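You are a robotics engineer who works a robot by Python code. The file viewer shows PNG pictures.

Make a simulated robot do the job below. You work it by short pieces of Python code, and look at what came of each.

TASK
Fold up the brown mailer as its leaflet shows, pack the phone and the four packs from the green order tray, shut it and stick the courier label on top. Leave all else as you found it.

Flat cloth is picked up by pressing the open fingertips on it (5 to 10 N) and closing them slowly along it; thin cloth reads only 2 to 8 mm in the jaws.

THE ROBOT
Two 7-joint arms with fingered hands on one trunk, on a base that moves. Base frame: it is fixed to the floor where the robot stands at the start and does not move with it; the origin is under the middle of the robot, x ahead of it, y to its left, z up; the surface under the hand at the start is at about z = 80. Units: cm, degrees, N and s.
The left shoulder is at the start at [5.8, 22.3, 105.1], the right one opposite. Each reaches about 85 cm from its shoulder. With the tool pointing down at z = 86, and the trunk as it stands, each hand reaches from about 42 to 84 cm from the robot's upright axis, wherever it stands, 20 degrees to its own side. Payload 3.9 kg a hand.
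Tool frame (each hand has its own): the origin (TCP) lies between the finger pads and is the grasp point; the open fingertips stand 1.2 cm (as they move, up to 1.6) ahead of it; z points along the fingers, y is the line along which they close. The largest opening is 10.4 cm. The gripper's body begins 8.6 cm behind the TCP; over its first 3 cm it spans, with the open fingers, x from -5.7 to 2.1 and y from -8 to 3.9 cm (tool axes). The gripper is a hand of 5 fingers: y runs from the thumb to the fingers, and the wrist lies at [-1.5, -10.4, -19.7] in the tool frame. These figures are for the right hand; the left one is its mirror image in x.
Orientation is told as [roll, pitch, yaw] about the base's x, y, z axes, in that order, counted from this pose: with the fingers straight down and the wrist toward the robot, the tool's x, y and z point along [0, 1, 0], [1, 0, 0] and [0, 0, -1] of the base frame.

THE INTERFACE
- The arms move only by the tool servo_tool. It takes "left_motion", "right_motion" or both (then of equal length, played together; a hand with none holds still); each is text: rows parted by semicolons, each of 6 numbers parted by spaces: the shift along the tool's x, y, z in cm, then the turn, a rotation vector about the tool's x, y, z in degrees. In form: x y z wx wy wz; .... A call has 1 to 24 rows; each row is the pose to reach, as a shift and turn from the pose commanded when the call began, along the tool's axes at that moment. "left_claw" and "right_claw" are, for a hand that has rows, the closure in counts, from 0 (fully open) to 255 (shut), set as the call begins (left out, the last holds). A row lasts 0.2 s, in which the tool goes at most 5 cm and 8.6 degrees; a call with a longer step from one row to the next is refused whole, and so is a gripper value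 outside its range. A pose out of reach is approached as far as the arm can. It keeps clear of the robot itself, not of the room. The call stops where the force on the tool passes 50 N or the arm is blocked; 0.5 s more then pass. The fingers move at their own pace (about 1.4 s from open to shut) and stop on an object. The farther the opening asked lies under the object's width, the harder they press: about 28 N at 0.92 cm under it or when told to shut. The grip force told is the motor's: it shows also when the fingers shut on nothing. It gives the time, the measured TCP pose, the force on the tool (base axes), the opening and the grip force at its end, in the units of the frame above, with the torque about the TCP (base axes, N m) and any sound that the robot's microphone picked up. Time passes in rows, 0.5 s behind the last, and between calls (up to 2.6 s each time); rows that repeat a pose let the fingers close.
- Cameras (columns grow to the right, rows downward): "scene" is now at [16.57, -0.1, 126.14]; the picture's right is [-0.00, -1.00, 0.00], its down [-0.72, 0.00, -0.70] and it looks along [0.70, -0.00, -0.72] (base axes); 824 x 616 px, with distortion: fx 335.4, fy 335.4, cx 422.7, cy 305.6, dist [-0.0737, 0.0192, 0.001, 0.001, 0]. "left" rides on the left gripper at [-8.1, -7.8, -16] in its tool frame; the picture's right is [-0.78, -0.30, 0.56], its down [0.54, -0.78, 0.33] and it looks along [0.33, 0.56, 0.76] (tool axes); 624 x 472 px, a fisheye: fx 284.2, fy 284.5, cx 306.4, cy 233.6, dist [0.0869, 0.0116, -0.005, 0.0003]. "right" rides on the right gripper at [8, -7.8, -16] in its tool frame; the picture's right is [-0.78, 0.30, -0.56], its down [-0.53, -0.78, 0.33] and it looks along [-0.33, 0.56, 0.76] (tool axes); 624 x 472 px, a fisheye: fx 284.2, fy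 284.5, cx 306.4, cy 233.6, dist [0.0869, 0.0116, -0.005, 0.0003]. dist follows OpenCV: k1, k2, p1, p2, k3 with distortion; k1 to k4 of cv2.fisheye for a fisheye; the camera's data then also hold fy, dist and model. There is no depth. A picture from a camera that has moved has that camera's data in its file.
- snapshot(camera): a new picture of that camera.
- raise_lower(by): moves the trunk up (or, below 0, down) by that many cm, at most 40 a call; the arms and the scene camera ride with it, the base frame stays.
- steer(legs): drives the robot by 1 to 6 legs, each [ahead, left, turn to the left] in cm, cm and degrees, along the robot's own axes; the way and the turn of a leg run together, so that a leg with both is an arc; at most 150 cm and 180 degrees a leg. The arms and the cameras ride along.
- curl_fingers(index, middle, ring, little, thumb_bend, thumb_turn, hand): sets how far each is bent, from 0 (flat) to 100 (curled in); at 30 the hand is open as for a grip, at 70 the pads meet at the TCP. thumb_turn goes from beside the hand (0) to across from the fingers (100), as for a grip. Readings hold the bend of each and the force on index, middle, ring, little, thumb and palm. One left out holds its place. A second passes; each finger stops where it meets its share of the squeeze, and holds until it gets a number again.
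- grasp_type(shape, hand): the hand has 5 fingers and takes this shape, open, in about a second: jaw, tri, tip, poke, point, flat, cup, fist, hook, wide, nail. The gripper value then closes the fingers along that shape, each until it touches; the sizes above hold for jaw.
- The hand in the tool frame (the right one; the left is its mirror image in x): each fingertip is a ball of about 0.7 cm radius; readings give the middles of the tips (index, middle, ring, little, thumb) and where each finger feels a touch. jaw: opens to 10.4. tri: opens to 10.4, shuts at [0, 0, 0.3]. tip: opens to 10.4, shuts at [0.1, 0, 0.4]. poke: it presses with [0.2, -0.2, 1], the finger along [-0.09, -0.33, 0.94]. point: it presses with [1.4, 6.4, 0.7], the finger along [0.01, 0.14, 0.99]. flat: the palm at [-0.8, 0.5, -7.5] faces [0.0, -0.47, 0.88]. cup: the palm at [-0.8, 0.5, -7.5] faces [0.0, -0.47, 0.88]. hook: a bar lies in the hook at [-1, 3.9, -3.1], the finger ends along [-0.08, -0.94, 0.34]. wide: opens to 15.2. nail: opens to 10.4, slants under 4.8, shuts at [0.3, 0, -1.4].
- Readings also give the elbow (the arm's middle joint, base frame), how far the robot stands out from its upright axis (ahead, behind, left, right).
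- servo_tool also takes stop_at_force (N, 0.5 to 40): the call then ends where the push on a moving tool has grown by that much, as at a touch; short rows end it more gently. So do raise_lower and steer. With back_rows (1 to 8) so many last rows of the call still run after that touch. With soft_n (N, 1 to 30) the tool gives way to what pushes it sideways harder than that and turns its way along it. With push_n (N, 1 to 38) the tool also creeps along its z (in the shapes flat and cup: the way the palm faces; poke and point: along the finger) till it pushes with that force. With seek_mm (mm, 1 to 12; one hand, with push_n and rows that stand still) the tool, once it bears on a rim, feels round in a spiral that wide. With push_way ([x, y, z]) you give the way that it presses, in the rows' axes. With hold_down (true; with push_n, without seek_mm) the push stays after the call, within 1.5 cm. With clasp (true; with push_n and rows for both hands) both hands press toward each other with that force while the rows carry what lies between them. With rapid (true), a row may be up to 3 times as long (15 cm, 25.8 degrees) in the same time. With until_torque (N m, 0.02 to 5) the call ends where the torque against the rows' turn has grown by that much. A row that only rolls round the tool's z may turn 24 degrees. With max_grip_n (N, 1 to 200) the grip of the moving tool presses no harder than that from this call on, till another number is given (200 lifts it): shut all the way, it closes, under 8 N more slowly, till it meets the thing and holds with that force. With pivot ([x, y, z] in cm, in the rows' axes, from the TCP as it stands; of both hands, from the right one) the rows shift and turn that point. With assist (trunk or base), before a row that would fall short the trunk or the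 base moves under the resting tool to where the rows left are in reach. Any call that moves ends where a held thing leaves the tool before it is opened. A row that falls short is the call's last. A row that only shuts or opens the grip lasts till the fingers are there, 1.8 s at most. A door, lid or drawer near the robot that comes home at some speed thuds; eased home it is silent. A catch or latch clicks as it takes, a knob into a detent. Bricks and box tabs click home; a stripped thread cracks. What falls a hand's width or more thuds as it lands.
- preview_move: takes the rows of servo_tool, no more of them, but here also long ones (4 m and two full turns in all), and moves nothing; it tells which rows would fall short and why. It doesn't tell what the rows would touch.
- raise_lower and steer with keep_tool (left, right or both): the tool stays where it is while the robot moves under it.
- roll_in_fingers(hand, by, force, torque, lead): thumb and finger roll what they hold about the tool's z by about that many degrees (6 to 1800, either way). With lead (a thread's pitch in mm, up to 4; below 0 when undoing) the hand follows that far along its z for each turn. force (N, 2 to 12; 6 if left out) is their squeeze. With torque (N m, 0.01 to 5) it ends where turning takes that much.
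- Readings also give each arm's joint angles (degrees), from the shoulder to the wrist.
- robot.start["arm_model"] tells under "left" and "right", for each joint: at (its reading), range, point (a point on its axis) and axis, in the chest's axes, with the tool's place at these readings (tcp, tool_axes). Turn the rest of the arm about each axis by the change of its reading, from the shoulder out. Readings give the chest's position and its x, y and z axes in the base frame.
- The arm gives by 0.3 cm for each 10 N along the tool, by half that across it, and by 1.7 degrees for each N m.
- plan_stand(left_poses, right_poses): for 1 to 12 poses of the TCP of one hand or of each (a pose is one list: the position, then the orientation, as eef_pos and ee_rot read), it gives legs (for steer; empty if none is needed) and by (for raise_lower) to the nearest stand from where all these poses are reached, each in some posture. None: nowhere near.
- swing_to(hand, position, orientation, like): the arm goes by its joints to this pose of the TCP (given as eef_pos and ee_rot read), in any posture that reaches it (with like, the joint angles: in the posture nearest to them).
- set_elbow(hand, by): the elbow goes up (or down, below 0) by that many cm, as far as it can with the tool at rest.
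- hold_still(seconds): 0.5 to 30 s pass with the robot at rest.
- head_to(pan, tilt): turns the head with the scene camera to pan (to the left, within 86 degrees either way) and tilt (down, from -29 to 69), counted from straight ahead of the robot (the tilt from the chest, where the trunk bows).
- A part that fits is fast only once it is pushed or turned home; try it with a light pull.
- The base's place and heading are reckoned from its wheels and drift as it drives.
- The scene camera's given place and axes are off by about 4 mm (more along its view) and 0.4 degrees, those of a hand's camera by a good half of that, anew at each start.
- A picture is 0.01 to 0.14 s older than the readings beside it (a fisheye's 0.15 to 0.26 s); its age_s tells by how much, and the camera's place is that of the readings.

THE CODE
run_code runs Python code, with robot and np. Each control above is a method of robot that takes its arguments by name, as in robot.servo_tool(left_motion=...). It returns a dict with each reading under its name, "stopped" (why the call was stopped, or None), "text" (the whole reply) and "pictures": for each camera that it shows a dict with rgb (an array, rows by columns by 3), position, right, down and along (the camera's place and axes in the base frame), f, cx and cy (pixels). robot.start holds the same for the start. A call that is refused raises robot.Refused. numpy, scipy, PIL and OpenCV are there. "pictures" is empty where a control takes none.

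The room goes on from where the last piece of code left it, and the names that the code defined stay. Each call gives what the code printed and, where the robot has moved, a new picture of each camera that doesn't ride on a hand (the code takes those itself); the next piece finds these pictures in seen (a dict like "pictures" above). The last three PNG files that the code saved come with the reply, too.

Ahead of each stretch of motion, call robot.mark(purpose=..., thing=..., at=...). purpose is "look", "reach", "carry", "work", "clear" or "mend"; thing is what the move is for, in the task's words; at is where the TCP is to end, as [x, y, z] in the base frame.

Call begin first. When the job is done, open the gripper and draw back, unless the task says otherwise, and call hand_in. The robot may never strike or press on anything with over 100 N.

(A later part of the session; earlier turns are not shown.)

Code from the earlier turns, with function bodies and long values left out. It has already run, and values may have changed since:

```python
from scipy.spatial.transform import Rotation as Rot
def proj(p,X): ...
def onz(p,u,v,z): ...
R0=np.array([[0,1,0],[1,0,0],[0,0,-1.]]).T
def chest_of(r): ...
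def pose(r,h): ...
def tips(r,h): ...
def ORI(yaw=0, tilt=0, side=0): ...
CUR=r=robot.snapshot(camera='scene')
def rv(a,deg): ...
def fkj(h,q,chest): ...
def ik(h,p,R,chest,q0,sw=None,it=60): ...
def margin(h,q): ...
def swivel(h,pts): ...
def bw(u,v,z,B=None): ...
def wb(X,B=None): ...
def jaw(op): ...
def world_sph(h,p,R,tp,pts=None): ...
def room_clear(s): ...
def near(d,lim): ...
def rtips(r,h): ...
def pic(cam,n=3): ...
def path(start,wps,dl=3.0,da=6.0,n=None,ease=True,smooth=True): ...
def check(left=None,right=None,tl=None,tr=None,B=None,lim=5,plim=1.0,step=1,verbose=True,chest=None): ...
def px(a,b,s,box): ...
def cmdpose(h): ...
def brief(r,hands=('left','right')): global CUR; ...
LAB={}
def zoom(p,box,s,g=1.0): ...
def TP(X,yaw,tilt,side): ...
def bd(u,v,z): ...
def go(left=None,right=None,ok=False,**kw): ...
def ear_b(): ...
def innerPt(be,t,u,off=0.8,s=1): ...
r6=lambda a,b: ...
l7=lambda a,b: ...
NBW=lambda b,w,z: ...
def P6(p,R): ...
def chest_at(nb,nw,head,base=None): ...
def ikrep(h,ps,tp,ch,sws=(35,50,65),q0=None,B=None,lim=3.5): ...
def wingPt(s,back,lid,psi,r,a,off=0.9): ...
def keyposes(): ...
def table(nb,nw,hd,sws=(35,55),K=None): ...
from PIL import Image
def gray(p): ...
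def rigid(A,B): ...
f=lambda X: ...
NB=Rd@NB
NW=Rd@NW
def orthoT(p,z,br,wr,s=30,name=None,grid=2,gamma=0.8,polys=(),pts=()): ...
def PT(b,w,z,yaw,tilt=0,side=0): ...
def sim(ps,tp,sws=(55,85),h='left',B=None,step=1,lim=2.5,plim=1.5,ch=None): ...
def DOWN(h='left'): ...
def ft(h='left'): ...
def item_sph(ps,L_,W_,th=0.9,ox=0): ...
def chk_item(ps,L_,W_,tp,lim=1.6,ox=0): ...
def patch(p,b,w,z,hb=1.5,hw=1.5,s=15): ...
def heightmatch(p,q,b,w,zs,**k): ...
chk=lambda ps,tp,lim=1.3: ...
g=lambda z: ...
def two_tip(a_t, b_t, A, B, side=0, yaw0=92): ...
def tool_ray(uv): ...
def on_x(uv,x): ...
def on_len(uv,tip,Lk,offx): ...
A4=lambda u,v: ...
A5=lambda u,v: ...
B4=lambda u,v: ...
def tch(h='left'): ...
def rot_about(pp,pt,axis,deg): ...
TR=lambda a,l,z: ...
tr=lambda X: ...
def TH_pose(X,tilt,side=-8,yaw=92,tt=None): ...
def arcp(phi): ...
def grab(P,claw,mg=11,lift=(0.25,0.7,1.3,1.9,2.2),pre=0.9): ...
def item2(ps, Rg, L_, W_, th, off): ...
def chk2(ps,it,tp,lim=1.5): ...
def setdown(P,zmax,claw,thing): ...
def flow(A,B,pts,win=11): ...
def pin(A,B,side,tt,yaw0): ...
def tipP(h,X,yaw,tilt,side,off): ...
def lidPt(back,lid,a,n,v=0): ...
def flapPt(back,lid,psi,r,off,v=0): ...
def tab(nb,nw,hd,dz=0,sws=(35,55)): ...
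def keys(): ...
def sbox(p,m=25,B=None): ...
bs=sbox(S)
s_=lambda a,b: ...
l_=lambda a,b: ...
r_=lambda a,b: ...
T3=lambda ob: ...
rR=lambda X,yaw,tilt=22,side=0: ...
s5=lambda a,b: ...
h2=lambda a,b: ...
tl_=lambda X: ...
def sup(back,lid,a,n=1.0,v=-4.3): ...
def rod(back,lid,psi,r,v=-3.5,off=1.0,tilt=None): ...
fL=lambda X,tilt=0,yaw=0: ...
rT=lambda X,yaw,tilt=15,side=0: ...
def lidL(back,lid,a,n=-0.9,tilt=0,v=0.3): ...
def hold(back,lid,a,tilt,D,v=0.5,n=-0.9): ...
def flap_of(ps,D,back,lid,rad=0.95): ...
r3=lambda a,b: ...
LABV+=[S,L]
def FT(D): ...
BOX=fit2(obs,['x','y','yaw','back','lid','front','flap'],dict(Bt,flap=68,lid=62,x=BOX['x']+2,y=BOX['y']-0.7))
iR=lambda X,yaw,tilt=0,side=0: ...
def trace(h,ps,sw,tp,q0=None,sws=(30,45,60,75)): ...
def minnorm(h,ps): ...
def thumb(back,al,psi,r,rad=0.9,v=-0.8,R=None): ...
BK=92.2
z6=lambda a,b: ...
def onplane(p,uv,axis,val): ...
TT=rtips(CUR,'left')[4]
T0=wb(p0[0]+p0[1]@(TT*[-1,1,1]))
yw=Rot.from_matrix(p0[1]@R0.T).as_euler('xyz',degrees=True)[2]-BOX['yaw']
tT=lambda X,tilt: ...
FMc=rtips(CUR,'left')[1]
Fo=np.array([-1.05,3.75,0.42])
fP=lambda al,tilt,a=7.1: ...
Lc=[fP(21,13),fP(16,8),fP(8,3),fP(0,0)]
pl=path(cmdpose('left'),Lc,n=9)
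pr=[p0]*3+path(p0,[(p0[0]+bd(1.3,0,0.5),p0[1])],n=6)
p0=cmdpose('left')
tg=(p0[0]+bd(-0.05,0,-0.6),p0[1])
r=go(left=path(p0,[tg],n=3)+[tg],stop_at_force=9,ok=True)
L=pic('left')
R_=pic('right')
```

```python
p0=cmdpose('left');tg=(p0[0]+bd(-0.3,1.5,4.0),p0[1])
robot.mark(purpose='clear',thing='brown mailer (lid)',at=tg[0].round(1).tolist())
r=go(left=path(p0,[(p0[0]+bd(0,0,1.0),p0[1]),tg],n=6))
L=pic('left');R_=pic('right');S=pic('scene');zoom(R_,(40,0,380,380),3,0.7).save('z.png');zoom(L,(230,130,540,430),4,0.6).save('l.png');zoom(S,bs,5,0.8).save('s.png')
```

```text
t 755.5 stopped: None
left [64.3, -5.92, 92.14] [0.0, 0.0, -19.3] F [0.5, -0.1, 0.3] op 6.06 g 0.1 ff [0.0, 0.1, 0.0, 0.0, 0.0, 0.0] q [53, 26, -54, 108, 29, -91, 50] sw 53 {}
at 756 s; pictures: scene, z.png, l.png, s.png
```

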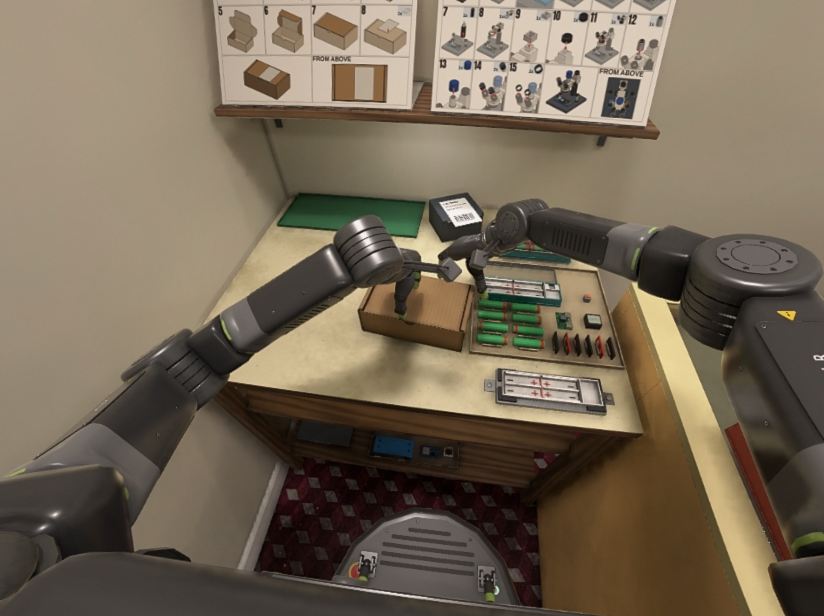

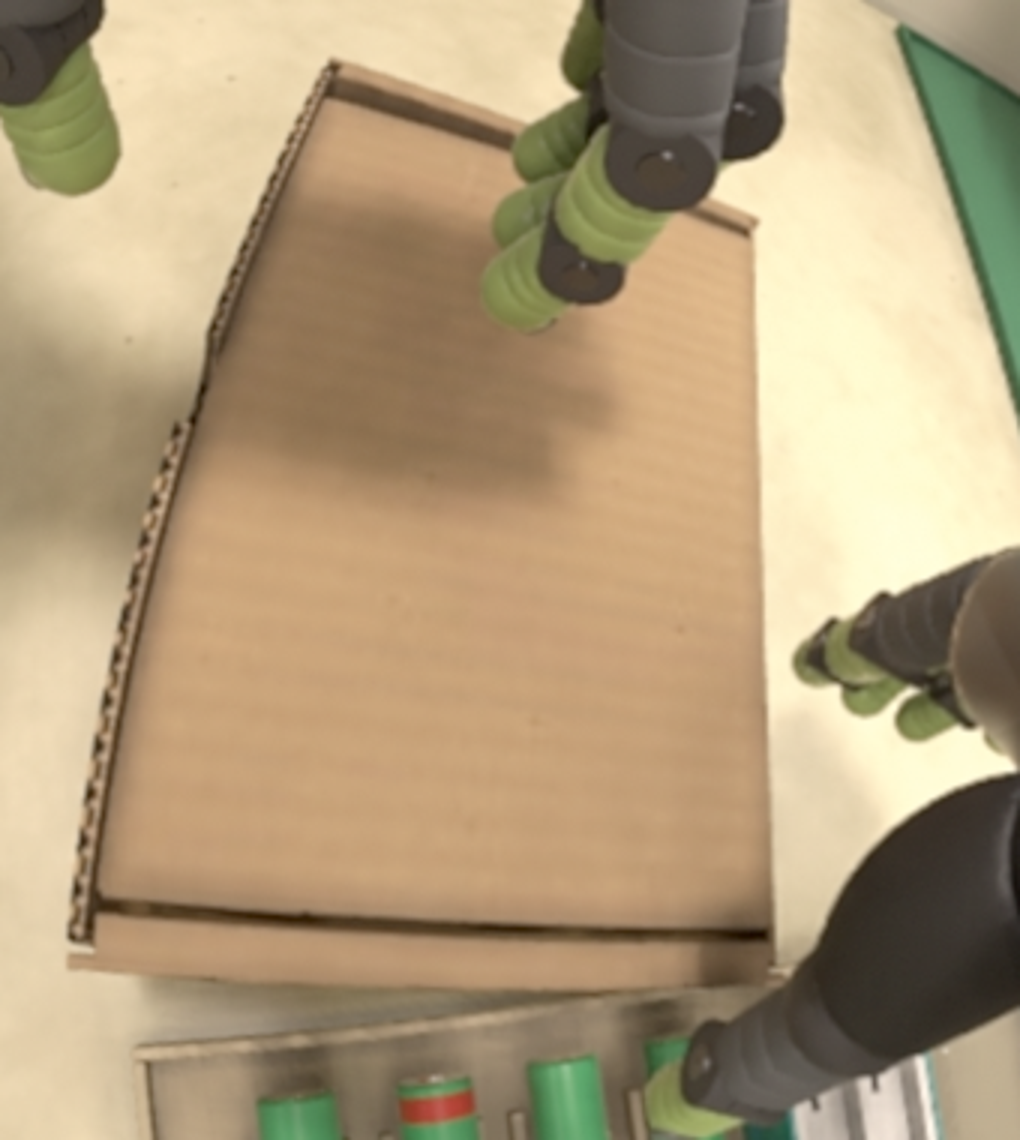

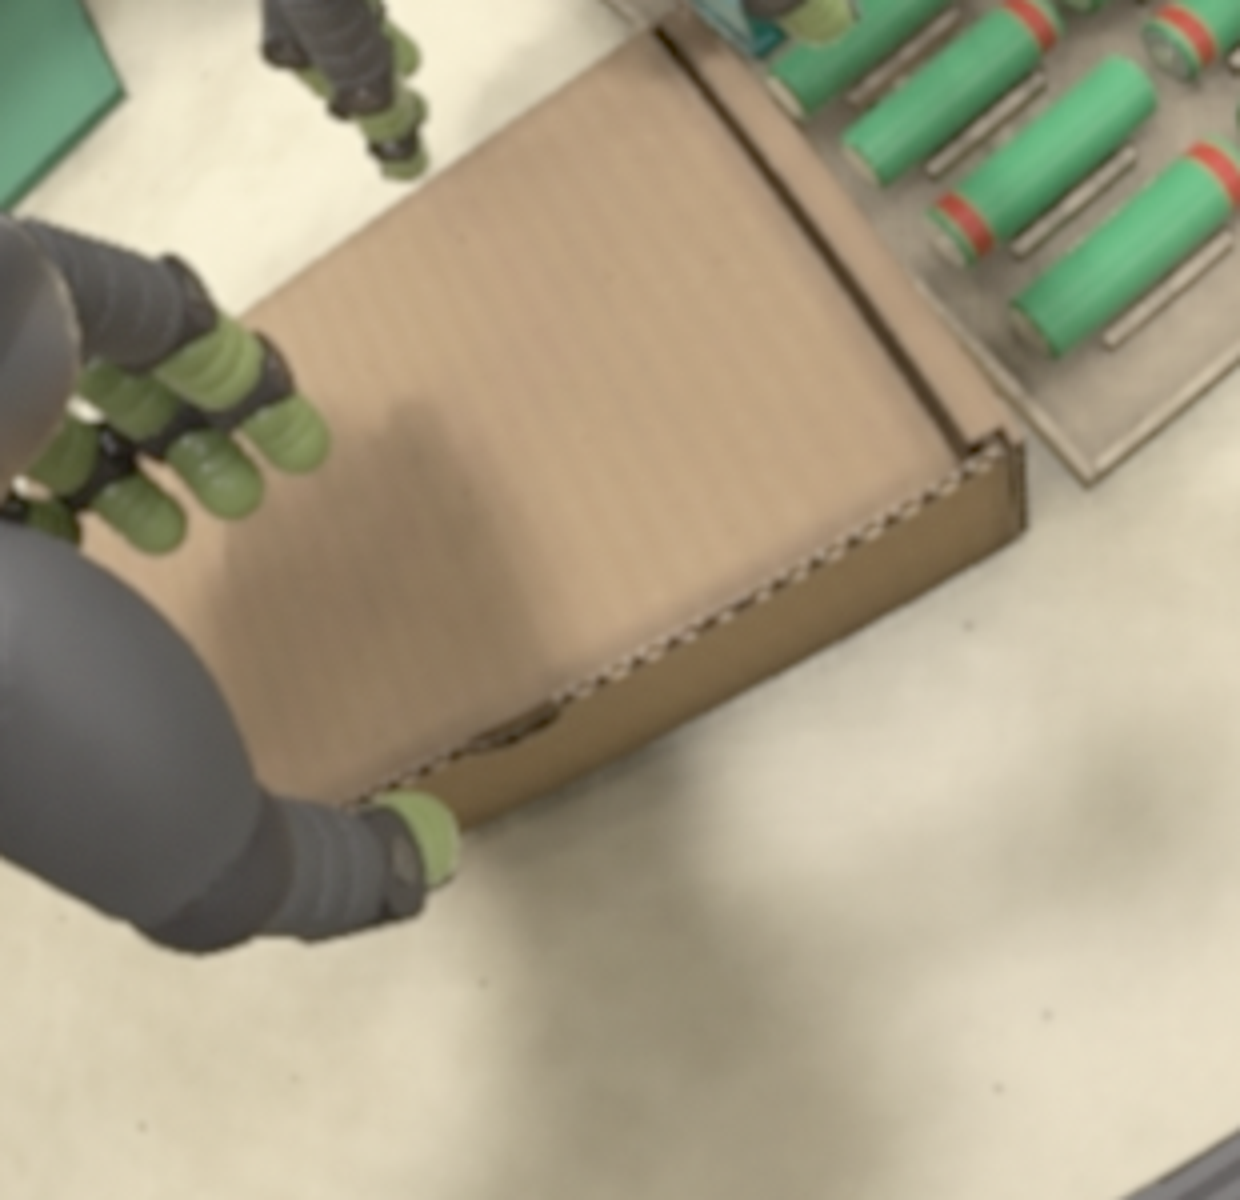

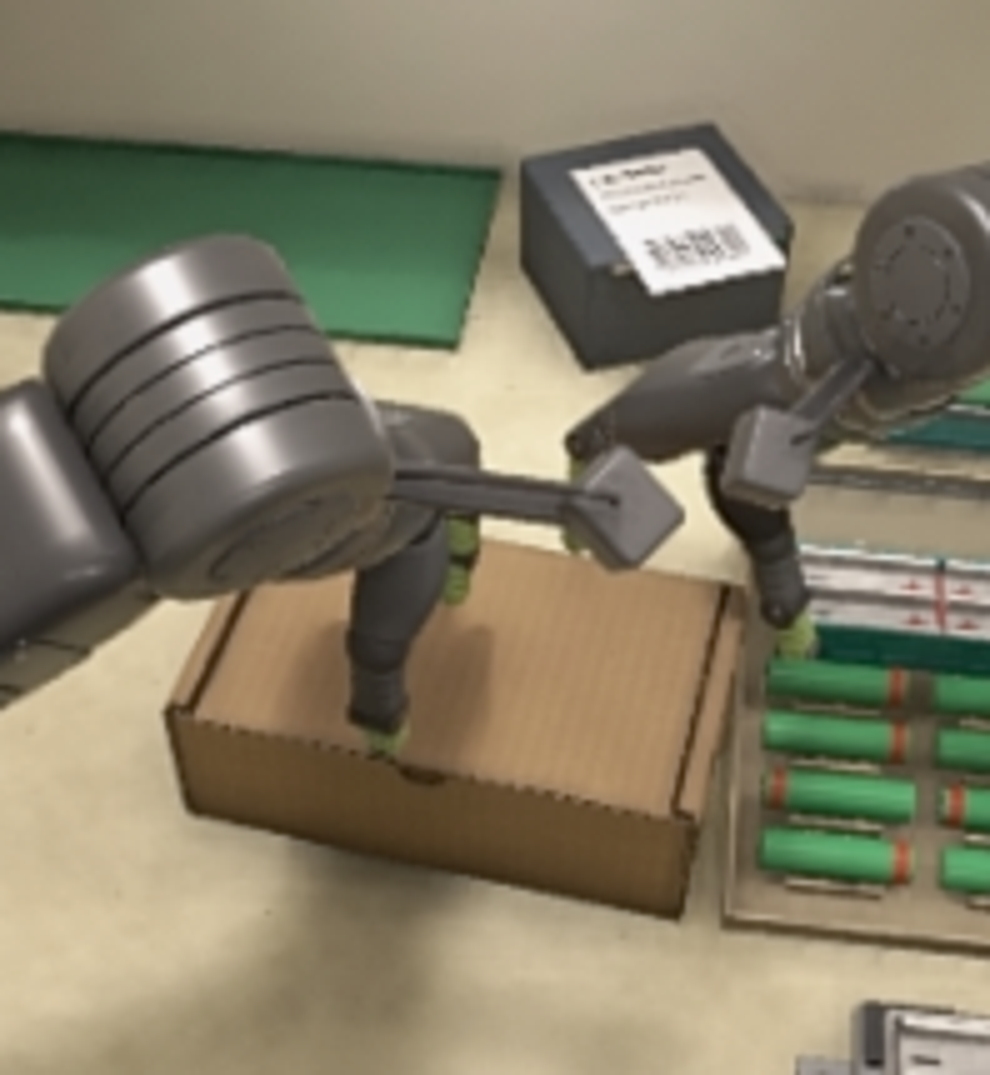

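```python
c0=np.mean([LAB[k] for k in('FL','FR','NR','NL')],0)
VW=[LABV[0],LABV[2],LABV[3],LABV[5],LABV[6],LABV[7]];BX=[]
im=Image.new('RGB',(1500,1000))
for i,p in enumerate(VW):
    uv=proj(p,c0+[0,0,-2])[0];d=np.linalg.norm(np.array(p['position'])-c0);hw=int(p['f']*11.5/d*1.05);bx=(int(uv[0])-hw,int(uv[1])-hw,int(uv[0])+hw,int(uv[1])+hw);s=500/(2*hw);BX.append((s,bx))
    im.paste(zoom(p,bx,s,0.8),(500*(i%3),500*(i//3)));print(i,np.round(p['position'],1),s,bx)
im.save('m.png')
```

```text
0 [ 59.3 -22.4 108.3] 3.2051282051282053 (97, 62, 253, 218)
1 [ 54.  -26.  111.3] 3.6231884057971016 (153, 62, 291, 200)
2 [ 60.4 -14.7 114.8] 3.4246575342465753 (242, 54, 388, 200)
3 [ 54.7 -12.8 112.8] 3.7313432835820897 (188, -17, 322, 117)
4 [ 22.2  -4.9 139.4] 5.813953488372093 (417, 173, 503, 259)
5 [ 49.4 -11.  107.4] 3.90625 (250, 54, 378, 182)
at 756 s; pictures: m.png
```

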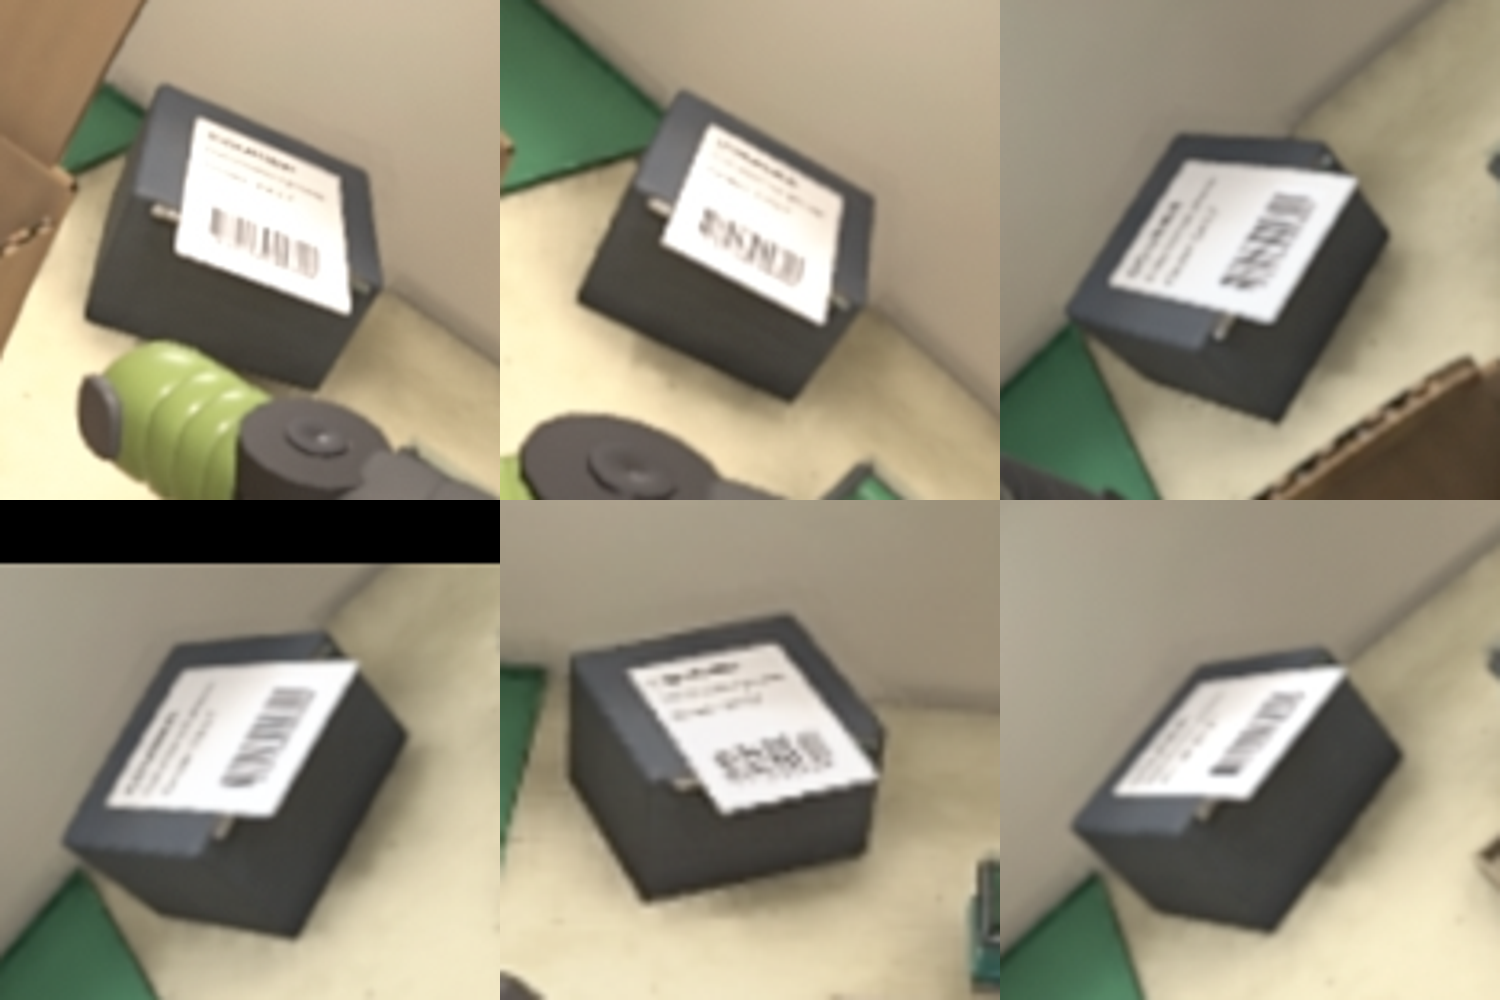

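```python
def m_(i,a,b): s,bx=BX[i];return (VW[i],px(a-500*(i%3),b-500*(i//3),s,bx))
PTS={'FL':[(0,199,116),(1,709,124),(2,1110,286),(3,105,805),(4,627,668),(5,1112,793)],
'FR':[(0,339,173),(1,841,198),(2,1185,160),(3,186,670),(4,779,643),(5,1187,685)],
'NR':[(0,352,316),(1,823,326),(2,1358,178),(3,361,662),(4,879,777),(5,1348,667)],
'NL':[(0,175,252),(1,662,244),(2,1274,323),(3,274,815),(4,722,813),(5,1251,799)],
'pNLtop':[(0,129,195),(1,635,188),(2,1205,349),(3,207,854),(4,648,783),(5,1178,835)],
'pNRtop':[(0,382,278),(1,866,297),(2,1326,141),(3,324,631),(4,886,733),(5,1323,645)],
'pFLtop':[(0,164,82),(1,683,89),(2,1065,313),(3,62,842),(4,570,658),(5,1070,827)],
'pNLbot':[(0,86,317),(1,578,298),(2,1279,422),(3,297,939),(4,644,903),(5,1271,933)],
'pNRbot':[(0,315,390),(1,790,403),(2,1390,235),(3,408,735),(4,864,853),(5,1403,756)],
'barL':[(0,153,210),(1,650,203),(2,1219,336),(3,219,835),(4,675,785),(5,1202,815)]}
LB={}
for k,v in PTS.items():
    X,e=T3([m_(*t) for t in v]);LB[k]=X;print(k,X.round(2),f(X),e)
ax=(LB['FL']+LB['FR']-LB['NL']-LB['NR'])/2;wd=(LB['FL']+LB['NL']-LB['FR']-LB['NR'])/2
print('len',np.linalg.norm(ax),np.degrees(np.arctan2(ax[1],ax[0])),'wid',np.linalg.norm(wd),np.degrees(np.arctan2(wd[1],wd[0]))-90,ax[2])
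e_=LB['pNLtop']+LB['pNLbot']-LB['pNRtop']-LB['pNRbot'];print('printer yaw',np.degrees(np.arctan2(e_[1],e_[0]))-90)
PY=np.degrees(np.arctan2(e_[1],e_[0]))-90;Rp=rv([0,0,1],PY);N0=(LB['NL']+LB['NR'])/2
for k,X in LB.items(): print(k,((X-[N0[0],N0[1],80])@Rp).round(2))
```

```text
FL [102.16 -17.05  87.73] (103.42, 5.97, 87.73) [0.34 0.11 0.13 0.15 0.15 0.07]
FR [103.24 -24.26  88.19] (106.07, -0.82, 88.19) [0.32 0.2  0.15 0.34 0.16 0.57]
NR [ 92.75 -27.15  87.66] (96.48, -5.96, 87.66) [0.27 0.12 0.08 0.16 0.14 0.09]
NL [ 91.07 -19.8   87.49] (93.22, 0.84, 87.49) [0.34 0.09 0.07 0.17 0.13 0.2 ]
pNLtop [ 93.63 -17.08  87.37] (95.1, 4.07, 87.37) [0.25 0.07 0.23 0.39 0.3  0.2 ]
pNRtop [ 95.61 -27.93  88.17] (99.45, -6.09, 88.17) [0.42 0.16 0.12 0.14 0.2  0.27]
pFLtop [104.16 -14.58  87.41] (104.83, 8.83, 87.41) [0.4  0.08 0.06 0.18 0.21 0.12]
pNLbot [ 93.96 -17.05  80.5 ] (95.43, 4.16, 80.5) [0.36 0.18 0.15 0.22 0.24 0.14]
pNRbot [ 96.32 -28.08  80.69] (100.16, -6.08, 80.69) [0.32 0.09 0.12 0.14 0.15 0.17]
barL [ 93.31 -18.11  87.45] (95.03, 2.98, 87.45) [0.25 0.06 0.02 0.15 0.18 0.12]
len 11.156470851962238 14.627069718980492 wid 7.418256301587811 10.72174226077972 0.3848339569085013
printer yaw 11.218235968784683
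FL [11.3   4.3   7.73]
FR [10.96 -2.98  8.19]
NR [ 0.11 -3.77  7.66]
NL [-0.11  3.77  7.49]
pNLtop [2.93 5.94 7.37]
pNRtop [ 2.77 -5.1   8.17]
pFLtop [13.75  6.34  7.41]
pNLbot [3.26 5.9  0.5 ]
pNRbot [ 3.42 -5.38  0.69]
barL [2.42 4.99 7.45]
at 756 s; pictures: none, as the robot has not moved
```

```python
S=pic('scene',4)
zoom(S,(250,400,580,616),4,0.55).save('b.png');zoom(S,(215,0,425,112),6,1.0).save('lf.png')
L9=LABV[5];zoom(L9,(400,250,624,472),5,0.55).save('b2.png')
print(robot.start['stands out'],CUR['stands out'])
for z in (10,20,30): print(z,f(onz(S,420,508,z)) if True else '')
```

```text
[61.4, 42.3, 46.8, 53.8] [68.5, 36.4, 42.8, 36.8]
10 (41.4, 3.75, 10.0)
20 (39.97, 3.48, 20.0)
30 (38.54, 3.21, 30.0)
at 756 s; pictures: b.png, lf.png, b2.png
```

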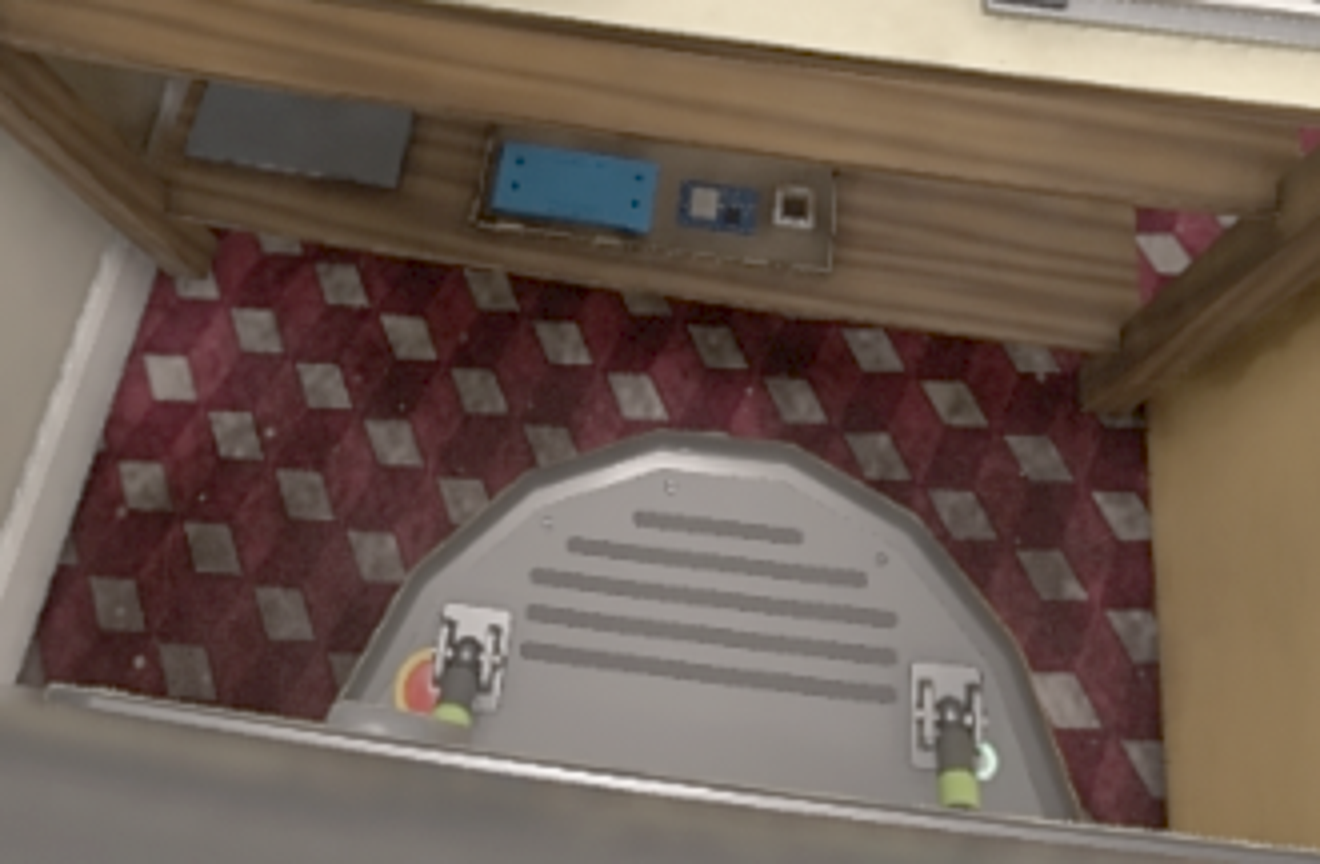

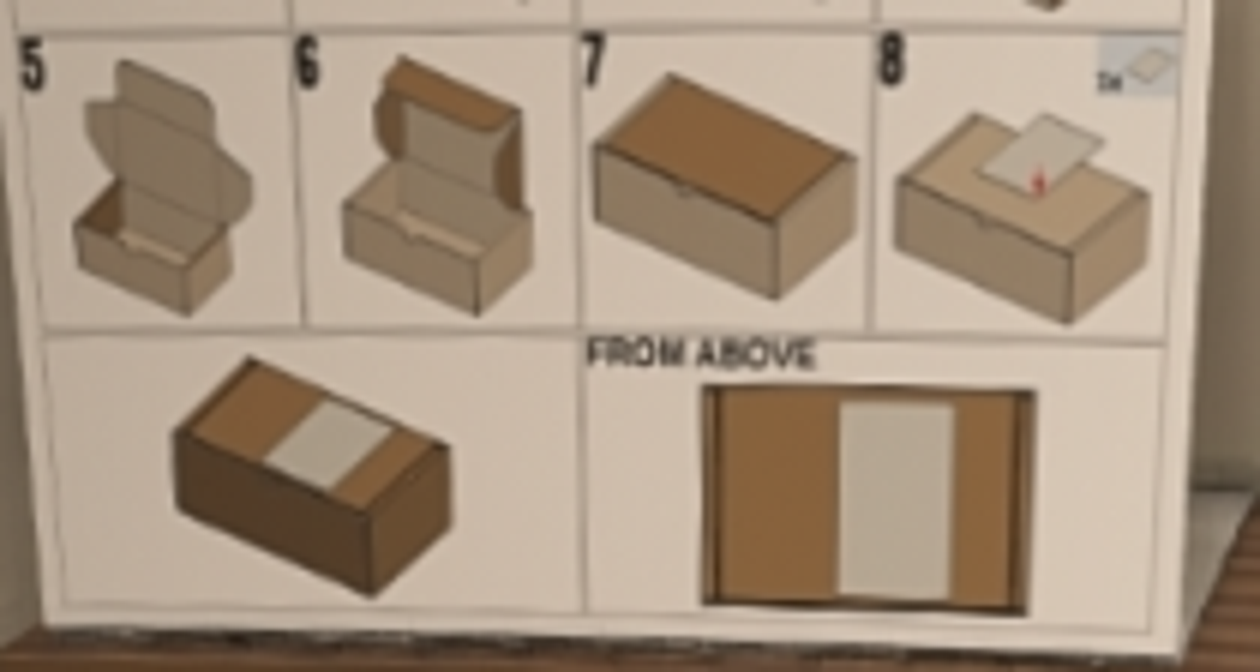

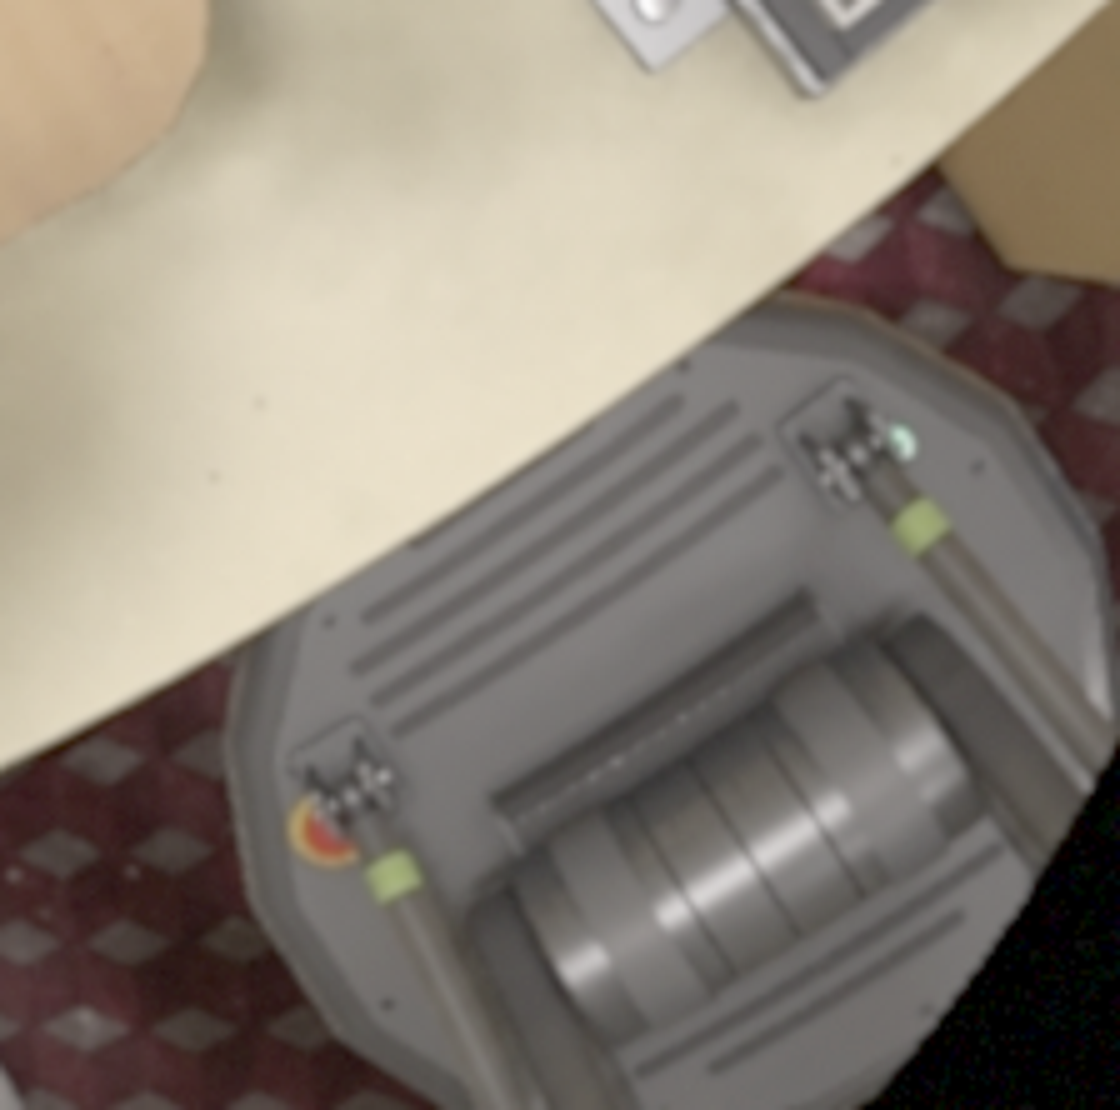

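```python
print([f(onz(S,*px(700,298,4,(250,400)),z)) for z in (10,18,25)],f(onz(S,*px(1100,412,4,(250,400)),0)),f(onz(S,*px(195,278,4,(250,400)),0)))
LY=12.5;LD=np.array([np.cos(np.radians(LY)),np.sin(np.radians(LY)),0]);LN=np.array([92.3,-23.4,87.2])
def LP(d,z=0,tilt=48,yaw=0,s=0): return (LN+LD*d+np.array([-LD[1],LD[0],0])*s+[0,0,z],ORI(LY+yaw,tilt,0))
KEY={'pre':LP(-9,3),'grip':LP(1.6),'lift':LP(-3,8),'mid':(bw(6,-5,17),ORI(-3,48,0)),'place':TP((-4.2,-2,9.3),0,48,0)}
def sweep(ch,sws=(20,35,50,65,80,95,110,125)):
    for k,p_ in KEY.items():
        o=''
        for sw in sws:
            best=None
            for q0 in ([sw-20,30,-sw,70,0,-30,sw],[sw-20,30,-sw,70,90,-30,0],[sw-20,30,-sw,70,-90,-30,150]):
                q,e,pts=ik('right',p_[0],p_[1],ch,np.array(q0,float),sw,it=150);sc=(e>.3,q[5]>0,-margin('right',q).min())
                if best is None or sc<best[0]: best=(sc,q,e,pts)
            _,q,e,pts=best;d=room_clear(world_sph('right',*p_,jaw(3),pts));m=margin('right',q)
            o+=f"\n   sw{sw} {'FAIL' if e>.3 else ''}{q.round().astype(int).tolist()} J{m.argmin()+1}:{m.min():.0f} {near({k_:v for k_,v in d.items() if k_ not in('label','printer')},5)}"
        print(k,'d',round(np.linalg.norm(pts[5]-pts[1]),1),o)
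sweep(chest_at(20.8,0.5,-8),sws=(20,45,70,95,120))
```

```text
[(52.44, 3.55, 10.0), (50.62, 3.35, 18.0), (49.02, 3.17, 25.0)] (49.15, -34.2, -0.0) (49.78, 53.16, 0.0)
pre d 49.3 
   sw20 [25, 12, -17, 85, 31, -19, -13] J2:35 {'table': 4.9, 'cab': 2.6, 'batt': 3.9, 'jig': 2.7}
   sw45 [33, 26, -39, 85, -8, -15, 47] J2:49 {'cab': -2.0, 'batt': 4.1, 'jig': 4.9, 'tub': 1.7}
   sw70 [48, 36, -66, 85, -38, -23, 97] J2:59 {'cab': 3.3, 'batt': 4.1, 'tub': -0.8}
   sw95 [68, 39, -97, 85, -44, -35, 125] J7:47 {'batt': 4.1}
   sw120 [86, 32, -127, 85, -41, -47, 144] J3:20 {'batt': 4.1}
grip d 59.7 
   sw20 [45, 4, -23, 45, 98, -7, -81] J2:27 {'table': 4.6, 'batt': 3.0}
   sw45 [51, 11, -47, 45, -115, -4, 155] J7:17 {'table': 4.6, 'batt': 3.0}
   sw70 [59, 16, -72, 45, -83, -14, 146] J7:26 {'table': 4.6, 'batt': 3.0}
   sw95 [68, 17, -98, 45, -67, -23, 154] J7:18 {'table': 4.6, 'batt': 3.0}
   sw120 [77, 13, -123, 45, -54, -32, 164] J7:8 {'table': 4.6, 'batt': 3.0}
lift d 52.5 
   sw20 [38, 9, -20, 75, 29, -22, -9] J2:32 {'jig': 4.7}
   sw45 [45, 22, -42, 75, 4, -17, 38] J2:45 {'cab': 2.5, 'tub': 4.9}
   sw70 [59, 30, -68, 75, -24, -20, 88] J2:53 {'tub': 4.7}
   sw95 [76, 32, -97, 75, -36, -28, 121] J3:50 {}
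   sw120 [91, 26, -125, 75, -36, -38, 145] J3:22 {}
mid d 37.6 
   sw20 [19, 9, -40, 114, -36, -55, 46] J4:30 {'cab': 5.0}
   sw45 [35, 22, -59, 114, -33, -68, 66] J4:30 {'cab': -0.3, 'tub': 4.6}
   sw70 [56, 28, -83, 114, -27, -79, 86] J4:30 {'tub': 4.2}
   sw95 [79, 26, -108, 114, -17, -87, 106] J6:28 {}
   sw120 [98, 16, -130, 114, -5, -91, 128] J3:17 {}
place d 41.1 
   sw20 [17, 5, -66, 106, -65, -82, 72] J2:28 {}
   sw45 [36, 10, -84, 106, -51, -100, 83] J6:15 {'jig': 4.4}
   sw70 [55, 9, -104, 106, -32, -114, 99] J6:1 {}
   sw95 [73, 1, -121, 106, -8, -121, 120] J6:-6 {}
   sw120 [88, -11, -136, 106, 18, -119, 144] J6:-4 {}
at 756 s; pictures: none, as the robot has not moved
```

```python
sh=7*NB+3*NW
P0=LP(-4.5,3.5,50);Pp=(P0[0]-sh,P0[1]);print(wb(Pp[0]),f(Pp[0]),wb(pose(CUR,'right')[0]))
Ra=[TP((7.2,-8.6,10.5),56,-2,0),TP((9.5,-10,13),40,4,0),TP((12.5,-11.5,13),32,24,0),Pp]
pr=path(cmdpose('right'),Ra,n=24)
trace('right',pr,102,jaw(8));print();minnorm('right',pr)
La=[TP((-2,8,14),-28,5,0),TP((0.5,13,14),-52,10,0)]
pl=path(cmdpose('left'),La,n=12);pl=pl+[pl[-1]]*12
check(left=pl,right=pr,tl=jaw(2),tr=jaw(9),B=dict(BOX,back=92,lid=91,flap=88),lim=3,plim=2,step=3)
print(ikrep('left',La[-1],jaw(2),chest_at(20.6,2.9,-11.8),sws=(40,55,70),lim=8))
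```

```text
[ 16.59757198 -13.12017994  10.7       ] (84.14, -7.32, 90.7) [ 6.6422472  -8.55485547  6.08      ]
[74.7 -1.9 87.3] [87, 16, -105, 59, 104, -40, -16] step 3 d 57 [10.1, 9.8, 10.4, 11.5] 
[74.8 -1.9 88.5] [88, 17, -104, 61, 102, -41, -13] step 3 d 56 [10.2, 9.9, 10.4, 11.6] 
[75.  -1.9 89.6] [89, 17, -104, 62, 101, -41, -11] step 3 d 56 [10.3, 10.1, 10.4, 11.8] 
[75.2 -2.  90.4] [90, 18, -104, 63, 100, -41, -8] step 3 d 56 [10.4, 10.3, 10.5, 12.0] 
[75.4 -2.1 91.1] [91, 18, -104, 64, 97, -41, -3] step 5 d 56 [10.2, 10.0, 10.2, 11.8] 
[75.8 -2.3 91.7] [91, 19, -104, 66, 94, -40, 2] step 5 d 55 [9.9, 9.8, 9.9, 11.6] 
[76.2 -2.6 92.3] [92, 20, -104, 67, 90, -39, 8] step 6 d 55 [9.6, 9.5, 9.6, 11.4] 
[76.7 -3.  92.7] [92, 21, -104, 69, 86, -39, 14] step 6 d 54 [9.3, 9.3, 9.3, 11.2] 
[77.2 -3.4 93. ] [92, 22, -104, 70, 82, -38, 20] step 7 d 54 [8.9, 8.9, 8.9, 10.9] 
[77.7 -3.8 93. ] [92, 23, -104, 72, 76, -35, 27] step 7 d 53 [8.1, 8.1, 8.0, 10.1] 
[78.2 -4.1 93. ] [91, 25, -105, 74, 68, -32, 34] step 8 d 53 [7.0, 7.0, 6.9, 9.1] 
[78.8 -4.5 93. ] [90, 26, -105, 76, 59, -30, 43] step 9 d 52 [5.9, 5.9, 5.9, 8.2] 
[79.3 -4.8 93. ] [89, 27, -105, 78, 48, -27, 53] step 11 d 52 [5.0, 5.0, 4.9, 7.3] 
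[79.8 -5.1 93. ] [88, 28, -106, 79, 37, -26, 64] step 12 d 51 [4.2, 4.2, 4.1, 6.5] 
[80.4 -5.4 93. ] [87, 29, -106, 79, 25, -25, 75] step 12 d 51 [3.6, 3.4, 3.4, 5.7] 
[80.9 -5.7 92.9] [86, 30, -106, 79, 13, -24, 85] step 12 d 51 [2.9, 2.7, 2.7, 5.0] 
[81.4 -6.  92.7] [84, 30, -106, 79, 1, -24, 95] step 12 d 51 [2.4, 2.2, 2.2, 4.3] 
[81.9 -6.2 92.4] [82, 30, -106, 78, -11, -24, 105] step 11 d 52 [2.1, 1.7, 1.8, 3.8] 
[82.4 -6.5 92.1] [81, 30, -106, 77, -21, -25, 114] step 10 d 52 [1.8, 1.3, 1.5, 3.3] 
[82.8 -6.7 91.8] [79, 30, -106, 75, -30, -26, 122] step 9 d 52 [1.7, 1.0, 1.4, 2.9] 
[83.1 -6.9 91.5] [78, 29, -106, 74, -37, -27, 129] step 8 d 53 [1.6, 0.9, 1.3, 2.6] 
[83.5 -7.  91.2] [77, 29, -106, 72, -44, -28, 134] step 7 d 53 [1.6, 0.7, 1.4, 2.4] 
[83.8 -7.2 91. ] [75, 28, -106, 70, -50, -30, 139] step 6 d 54 [1.6, 0.7, 1.5, 2.3] 
[84.1 -7.3 90.7] [74, 28, -106, 68, -55, -31, 144] step 5 d 54 [1.7, 0.7, 1.7, 2.3] 

[88, 16, -107, 59, 106, -39, -17] step 2 sw 105 d 57 {'batt': 3.2}
[90, 16, -108, 61, 106, -39, -14] step 3 sw 105 d 56 {}
[91, 17, -108, 62, 105, -39, -11] step 3 sw 106 d 56 {}
[92, 17, -109, 63, 105, -39, -9] step 3 sw 107 d 56 {}
[94, 17, -110, 64, 103, -37, -4] step 5 sw 108 d 56 {}
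[95, 18, -112, 66, 101, -36, 1] step 5 sw 110 d 55 {}
[97, 18, -114, 67, 99, -34, 7] step 6 sw 111 d 55 {}
[98, 19, -116, 69, 96, -32, 14] step 6 sw 113 d 54 {}
[99, 19, -118, 70, 92, -30, 21] step 8 sw 116 d 54 {}
[100, 19, -121, 72, 86, -26, 30] step 9 sw 118 d 53 {}
[101, 20, -123, 74, 75, -22, 42] step 12 sw 120 d 53 {}
[100, 22, -122, 76, 60, -21, 55] step 15 sw 118 d 52 {}
[96, 25, -117, 78, 46, -22, 64] step 14 sw 113 d 52 {}
[91, 27, -111, 79, 35, -24, 70] step 11 sw 107 d 51 {}
[87, 29, -106, 79, 25, -25, 74] step 10 sw 102 d 51 {}
[82, 30, -100, 79, 16, -25, 77] step 9 sw 97 d 51 {}
[77, 31, -95, 79, 8, -24, 80] step 8 sw 92 d 51 {}
[73, 31, -90, 78, 0, -23, 82] step 8 sw 88 d 52 {}
[68, 31, -85, 77, -8, -22, 84] step 7 sw 83 d 52 {}
[64, 30, -79, 75, -15, -20, 86] step 7 sw 79 d 52 {'batt': 3.7, 'tub': 3.7}
[60, 29, -74, 74, -22, -18, 88] step 7 sw 74 d 53 {'batt': 3.2, 'tub': 2.4}
[56, 28, -68, 72, -28, -15, 89] step 7 sw 69 d 53 {'batt': 2.7, 'tub': 1.7}
[52, 26, -62, 70, -35, -13, 91] step 7 sw 63 d 54 {'cab': 3.1, 'batt': 2.3, 'tub': 1.4}
[47, 23, -54, 68, -43, -9, 91] step 7 sw 56 d 54 {'cab': 1.6, 'batt': 1.9, 'tub': 2.0}
0  l:[64.9 -5.2 92.4] {}{} r:[ 72.5 -18.3  87.3] {}{'back': (1.8, 0), 'lid': (1.8, 1), 'ebR': (1.9, 28), 'sR': (1.5, 28), 'pR': (1.5, 28)} pair 6.6
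3  l:[67.1 -2.4 93.5] {}{} r:[ 72.9 -18.5  90.5] {}{} pair 9.5
6  l:[70.   0.9 94. ] {}{} r:[ 73.7 -19.4  92.3] {}{} pair 13.9
9  l:[72.3  3.2 94. ] {}{} r:[ 74.9 -20.9  93. ] {}{} pair 17.9
12  l:[73.2  4.1 94. ] {}{} r:[ 76.3 -22.2  93. ] {}{} pair 20.6
15  l:[73.2  4.1 94. ] {}{} r:[ 77.6 -23.5  92.9] {}{} pair 21.3
18  l:[73.2  4.1 94. ] {}{} r:[ 78.9 -24.5  92.1] {}{} pair 22.0
21  l:[73.2  4.1 94. ] {}{} r:[ 79.8 -25.3  91.2] {}{} pair 22.5
23  l:[73.2  4.1 94. ] {}{} r:[ 80.4 -25.8  90.7] {'batt': 2.3}{} pair 22.9

    sw40 [37, 34, -21, 101, 70, -78, -27] m37 d43 {'wallL': 6.4}
    sw55 [44, 44, -35, 101, 78, -67, -24] m43 d43 {'wallL': 2.3}
    sw70 [56, 52, -54, 101, 86, -55, -22] m43 d43 {'wallL': -0.6}
at 756 s; pictures: none, as the robot has not moved
```

```python
def minnorm(h,ps,q0=None,ch=None,tp=None,step=1,sub=3,sws=(25,45,65)):
    q=np.array(CUR[h+'_joint angles'] if q0 is None else q0,float);ch=ch or chest_of(CUR);tp=rtips(CUR,h) if tp is None else tp
    p0=fkj(h,q,ch)[:2]
    for i,p_ in enumerate(ps):
        qs=q
        for pp in path(p0,[p_],n=sub,ease=False): qs,e,pts=ik(h,pp[0],pp[1],ch,qs,None)
        p0=p_;d=room_clear(world_sph(h,*p_,tp,pts));d.pop('table');o=[]
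        if h=='right' and sws and (i%step==0 or i==len(ps)-1):
            for s in sws:
                _,_,pt2=ik(h,p_[0],p_[1],ch,qs,s,it=150);d2=room_clear(world_sph(h,*p_,tp,pt2));o.append(round(min(d2['tub'],d2['cab']),1))
        if i%step==0 or i==len(ps)-1: print(i,qs.round().astype(int).tolist(),'step',round(np.abs(qs-q).max()),'sw',round(swivel(h,pts)),'d',round(np.linalg.norm(pts[5]-pts[1])),near(d,4),o,'FAIL' if e>.3 else '')
        q=qs
    return q
Rs_old=[iR((9.5,-12,12),45,18),iR((9.6,-5,10),59,3),iR((8.8,-3.3,6.3),62,-2),iR((7.5,-3.2,5.3),62,-3)]
q0=np.array([65,54,-90,110,-16,-35,93.]);st=fkj('right',q0,chest_of(CUR))[:2]
minnorm('right',path(st,Rs_old,dl=2.0,da=6),q0=q0,sws=None)
print('--- new')
Ra=[TP((7.2,-8.6,10.5),56,-2,0),TP((9.5,-11,14),42,0,0),TP((11,-13.5,15),30,2,0)]
pr=path(cmdpose('right'),Ra,n=12);q1=minnorm('right',pr,step=3)
ch2=chest_at(20.8,1.3,-9);st=fkj('right',q1,ch2)[:2];print(wb(st[0]))
P0=LP(-3.5,3.5,50)
pr2=path(st,[LP(-6.5,8,26),P0],n=16);q2=minnorm('right',pr2,q0=q1,ch=ch2,tp=jaw(3.5),step=2)
q3=minnorm('right',path(P0,[LP(-1.5,0.3,50),LP(1.6,0,50)],n=6),q0=q2,ch=ch2,tp=jaw(3.5))
```

```text
0 [69, 53, -93, 108, -11, -32, 90] step 5 sw 93 d 40 {} [] 
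1 [73, 52, -96, 106, -4, -29, 86] step 6 sw 95 d 41 {} [] 
2 [79, 50, -101, 103, 4, -26, 82] step 8 sw 98 d 43 {} [] 
3 [86, 46, -108, 99, 13, -21, 78] step 9 sw 103 d 44 {} [] 
4 [94, 41, -118, 94, 24, -15, 74] step 11 sw 111 d 46 {} [] 
5 [103, 32, -131, 88, 35, -7, 73] step 13 sw 124 d 48 {} [] 
6 [110, 20, -145, 81, 42, 3, 77] step 14 sw 140 d 51 {} [] 
7 [112, 8, -157, 73, 44, 14, 85] step 12 sw 156 d 53 {} [] 
8 [112, 0, -165, 67, 43, 23, 93] step 9 sw 166 d 55 {} [] 
9 [111, -4, -167, 64, 42, 25, 96] step 3 sw 169 d 56 {} [] 
10 [109, -6, -170, 61, 41, 27, 98] step 3 sw 172 d 56 {'batt': 3.1} [] 
11 [107, -8, -171, 59, 41, 28, 99] step 1 sw 173 d 57 {'batt': 2.4} [] 
12 [108, -8, -170, 62, 41, 26, 98] step 3 sw 172 d 56 {'batt': 1.9} [] 
--- new
0 [88, 16, -107, 59, 106, -39, -17] step 2 sw 105 d 57 {'batt': 3.1} [10.6, 9.8, 10.6] 
3 [93, 17, -110, 63, 104, -39, -6] step 4 sw 108 d 56 {} [10.9, 10.3, 10.8] 
6 [99, 19, -114, 66, 99, -36, 11] step 6 sw 112 d 55 {} [10.6, 10.0, 10.6] 
9 [102, 20, -119, 69, 92, -34, 27] step 5 sw 117 d 54 {} [9.9, 9.2, 9.9] 
11 [104, 20, -121, 70, 89, -34, 34] step 4 sw 119 d 54 {} [9.5, 8.7, 9.5] 
[18.05642791 -8.25267008 15.00079229]
0 [104, 21, -122, 72, 86, -32, 37] step 3 sw 119 d 53 {} [11.0, 10.3, 12.5] 
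2 [104, 23, -124, 75, 77, -27, 46] step 5 sw 120 d 53 {} [9.5, 8.8, 10.8] 
4 [102, 27, -122, 77, 59, -24, 59] step 10 sw 118 d 52 {} [7.8, 7.1, 8.9] 
6 [95, 31, -113, 80, 37, -25, 71] step 11 sw 109 d 51 {} [6.2, 5.3, 6.8] 
8 [85, 34, -102, 81, 17, -26, 79] step 10 sw 99 d 51 {} [5.0, 3.8, 5.1] 
10 [73, 34, -90, 79, -3, -24, 86] step 10 sw 89 d 51 {} [4.4, 2.7, 3.9] 
12 [63, 32, -77, 75, -21, -21, 91] step 9 sw 78 d 52 {} [4.2, 2.1, 3.4] 
14 [53, 28, -65, 71, -37, -16, 96] step 8 sw 67 d 54 {'tub': 3.7} [4.5, 2.1, 3.7] 
15 [49, 25, -58, 69, -46, -13, 99] step 9 sw 60 d 54 {'cab': 3.1} [4.7, 2.2, 3.9] 
0 [47, 23, -55, 67, -51, -11, 100] step 4 sw 56 d 55 {'cab': 2.8, 'batt': 3.9, 'label': 3.3} [5.0, 2.5, 3.9] 
1 [45, 19, -48, 63, -58, -7, 101] step 7 sw 49 d 56 {'cab': 3.1, 'batt': 2.9, 'label': 2.0} [5.6, 3.2, 4.2] 
2 [42, 14, -38, 58, -67, -1, 100] step 10 sw 38 d 57 {'batt': 2.4, 'printer': 3.7, 'label': 0.7} [6.5, 4.2, 4.9] 
3 [42, 8, -29, 53, -71, 4, 94] step 10 sw 27 d 58 {'batt': 2.3, 'printer': 2.6, 'label': 0.3} [7.5, 5.6, 6.1] 
4 [43, 3, -21, 47, -71, 9, 86] step 8 sw 18 d 59 {'batt': 2.2, 'printer': 1.6, 'label': 0.1} [8.7, 7.1, 7.4] 
5 [45, 0, -15, 43, -70, 11, 80] step 7 sw 12 d 60 {'batt': 2.2, 'printer': 1.1, 'label': 0.1} [9.8, 8.4, 8.7]
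at 756 s; pictures: none, as the robot has not moved
```

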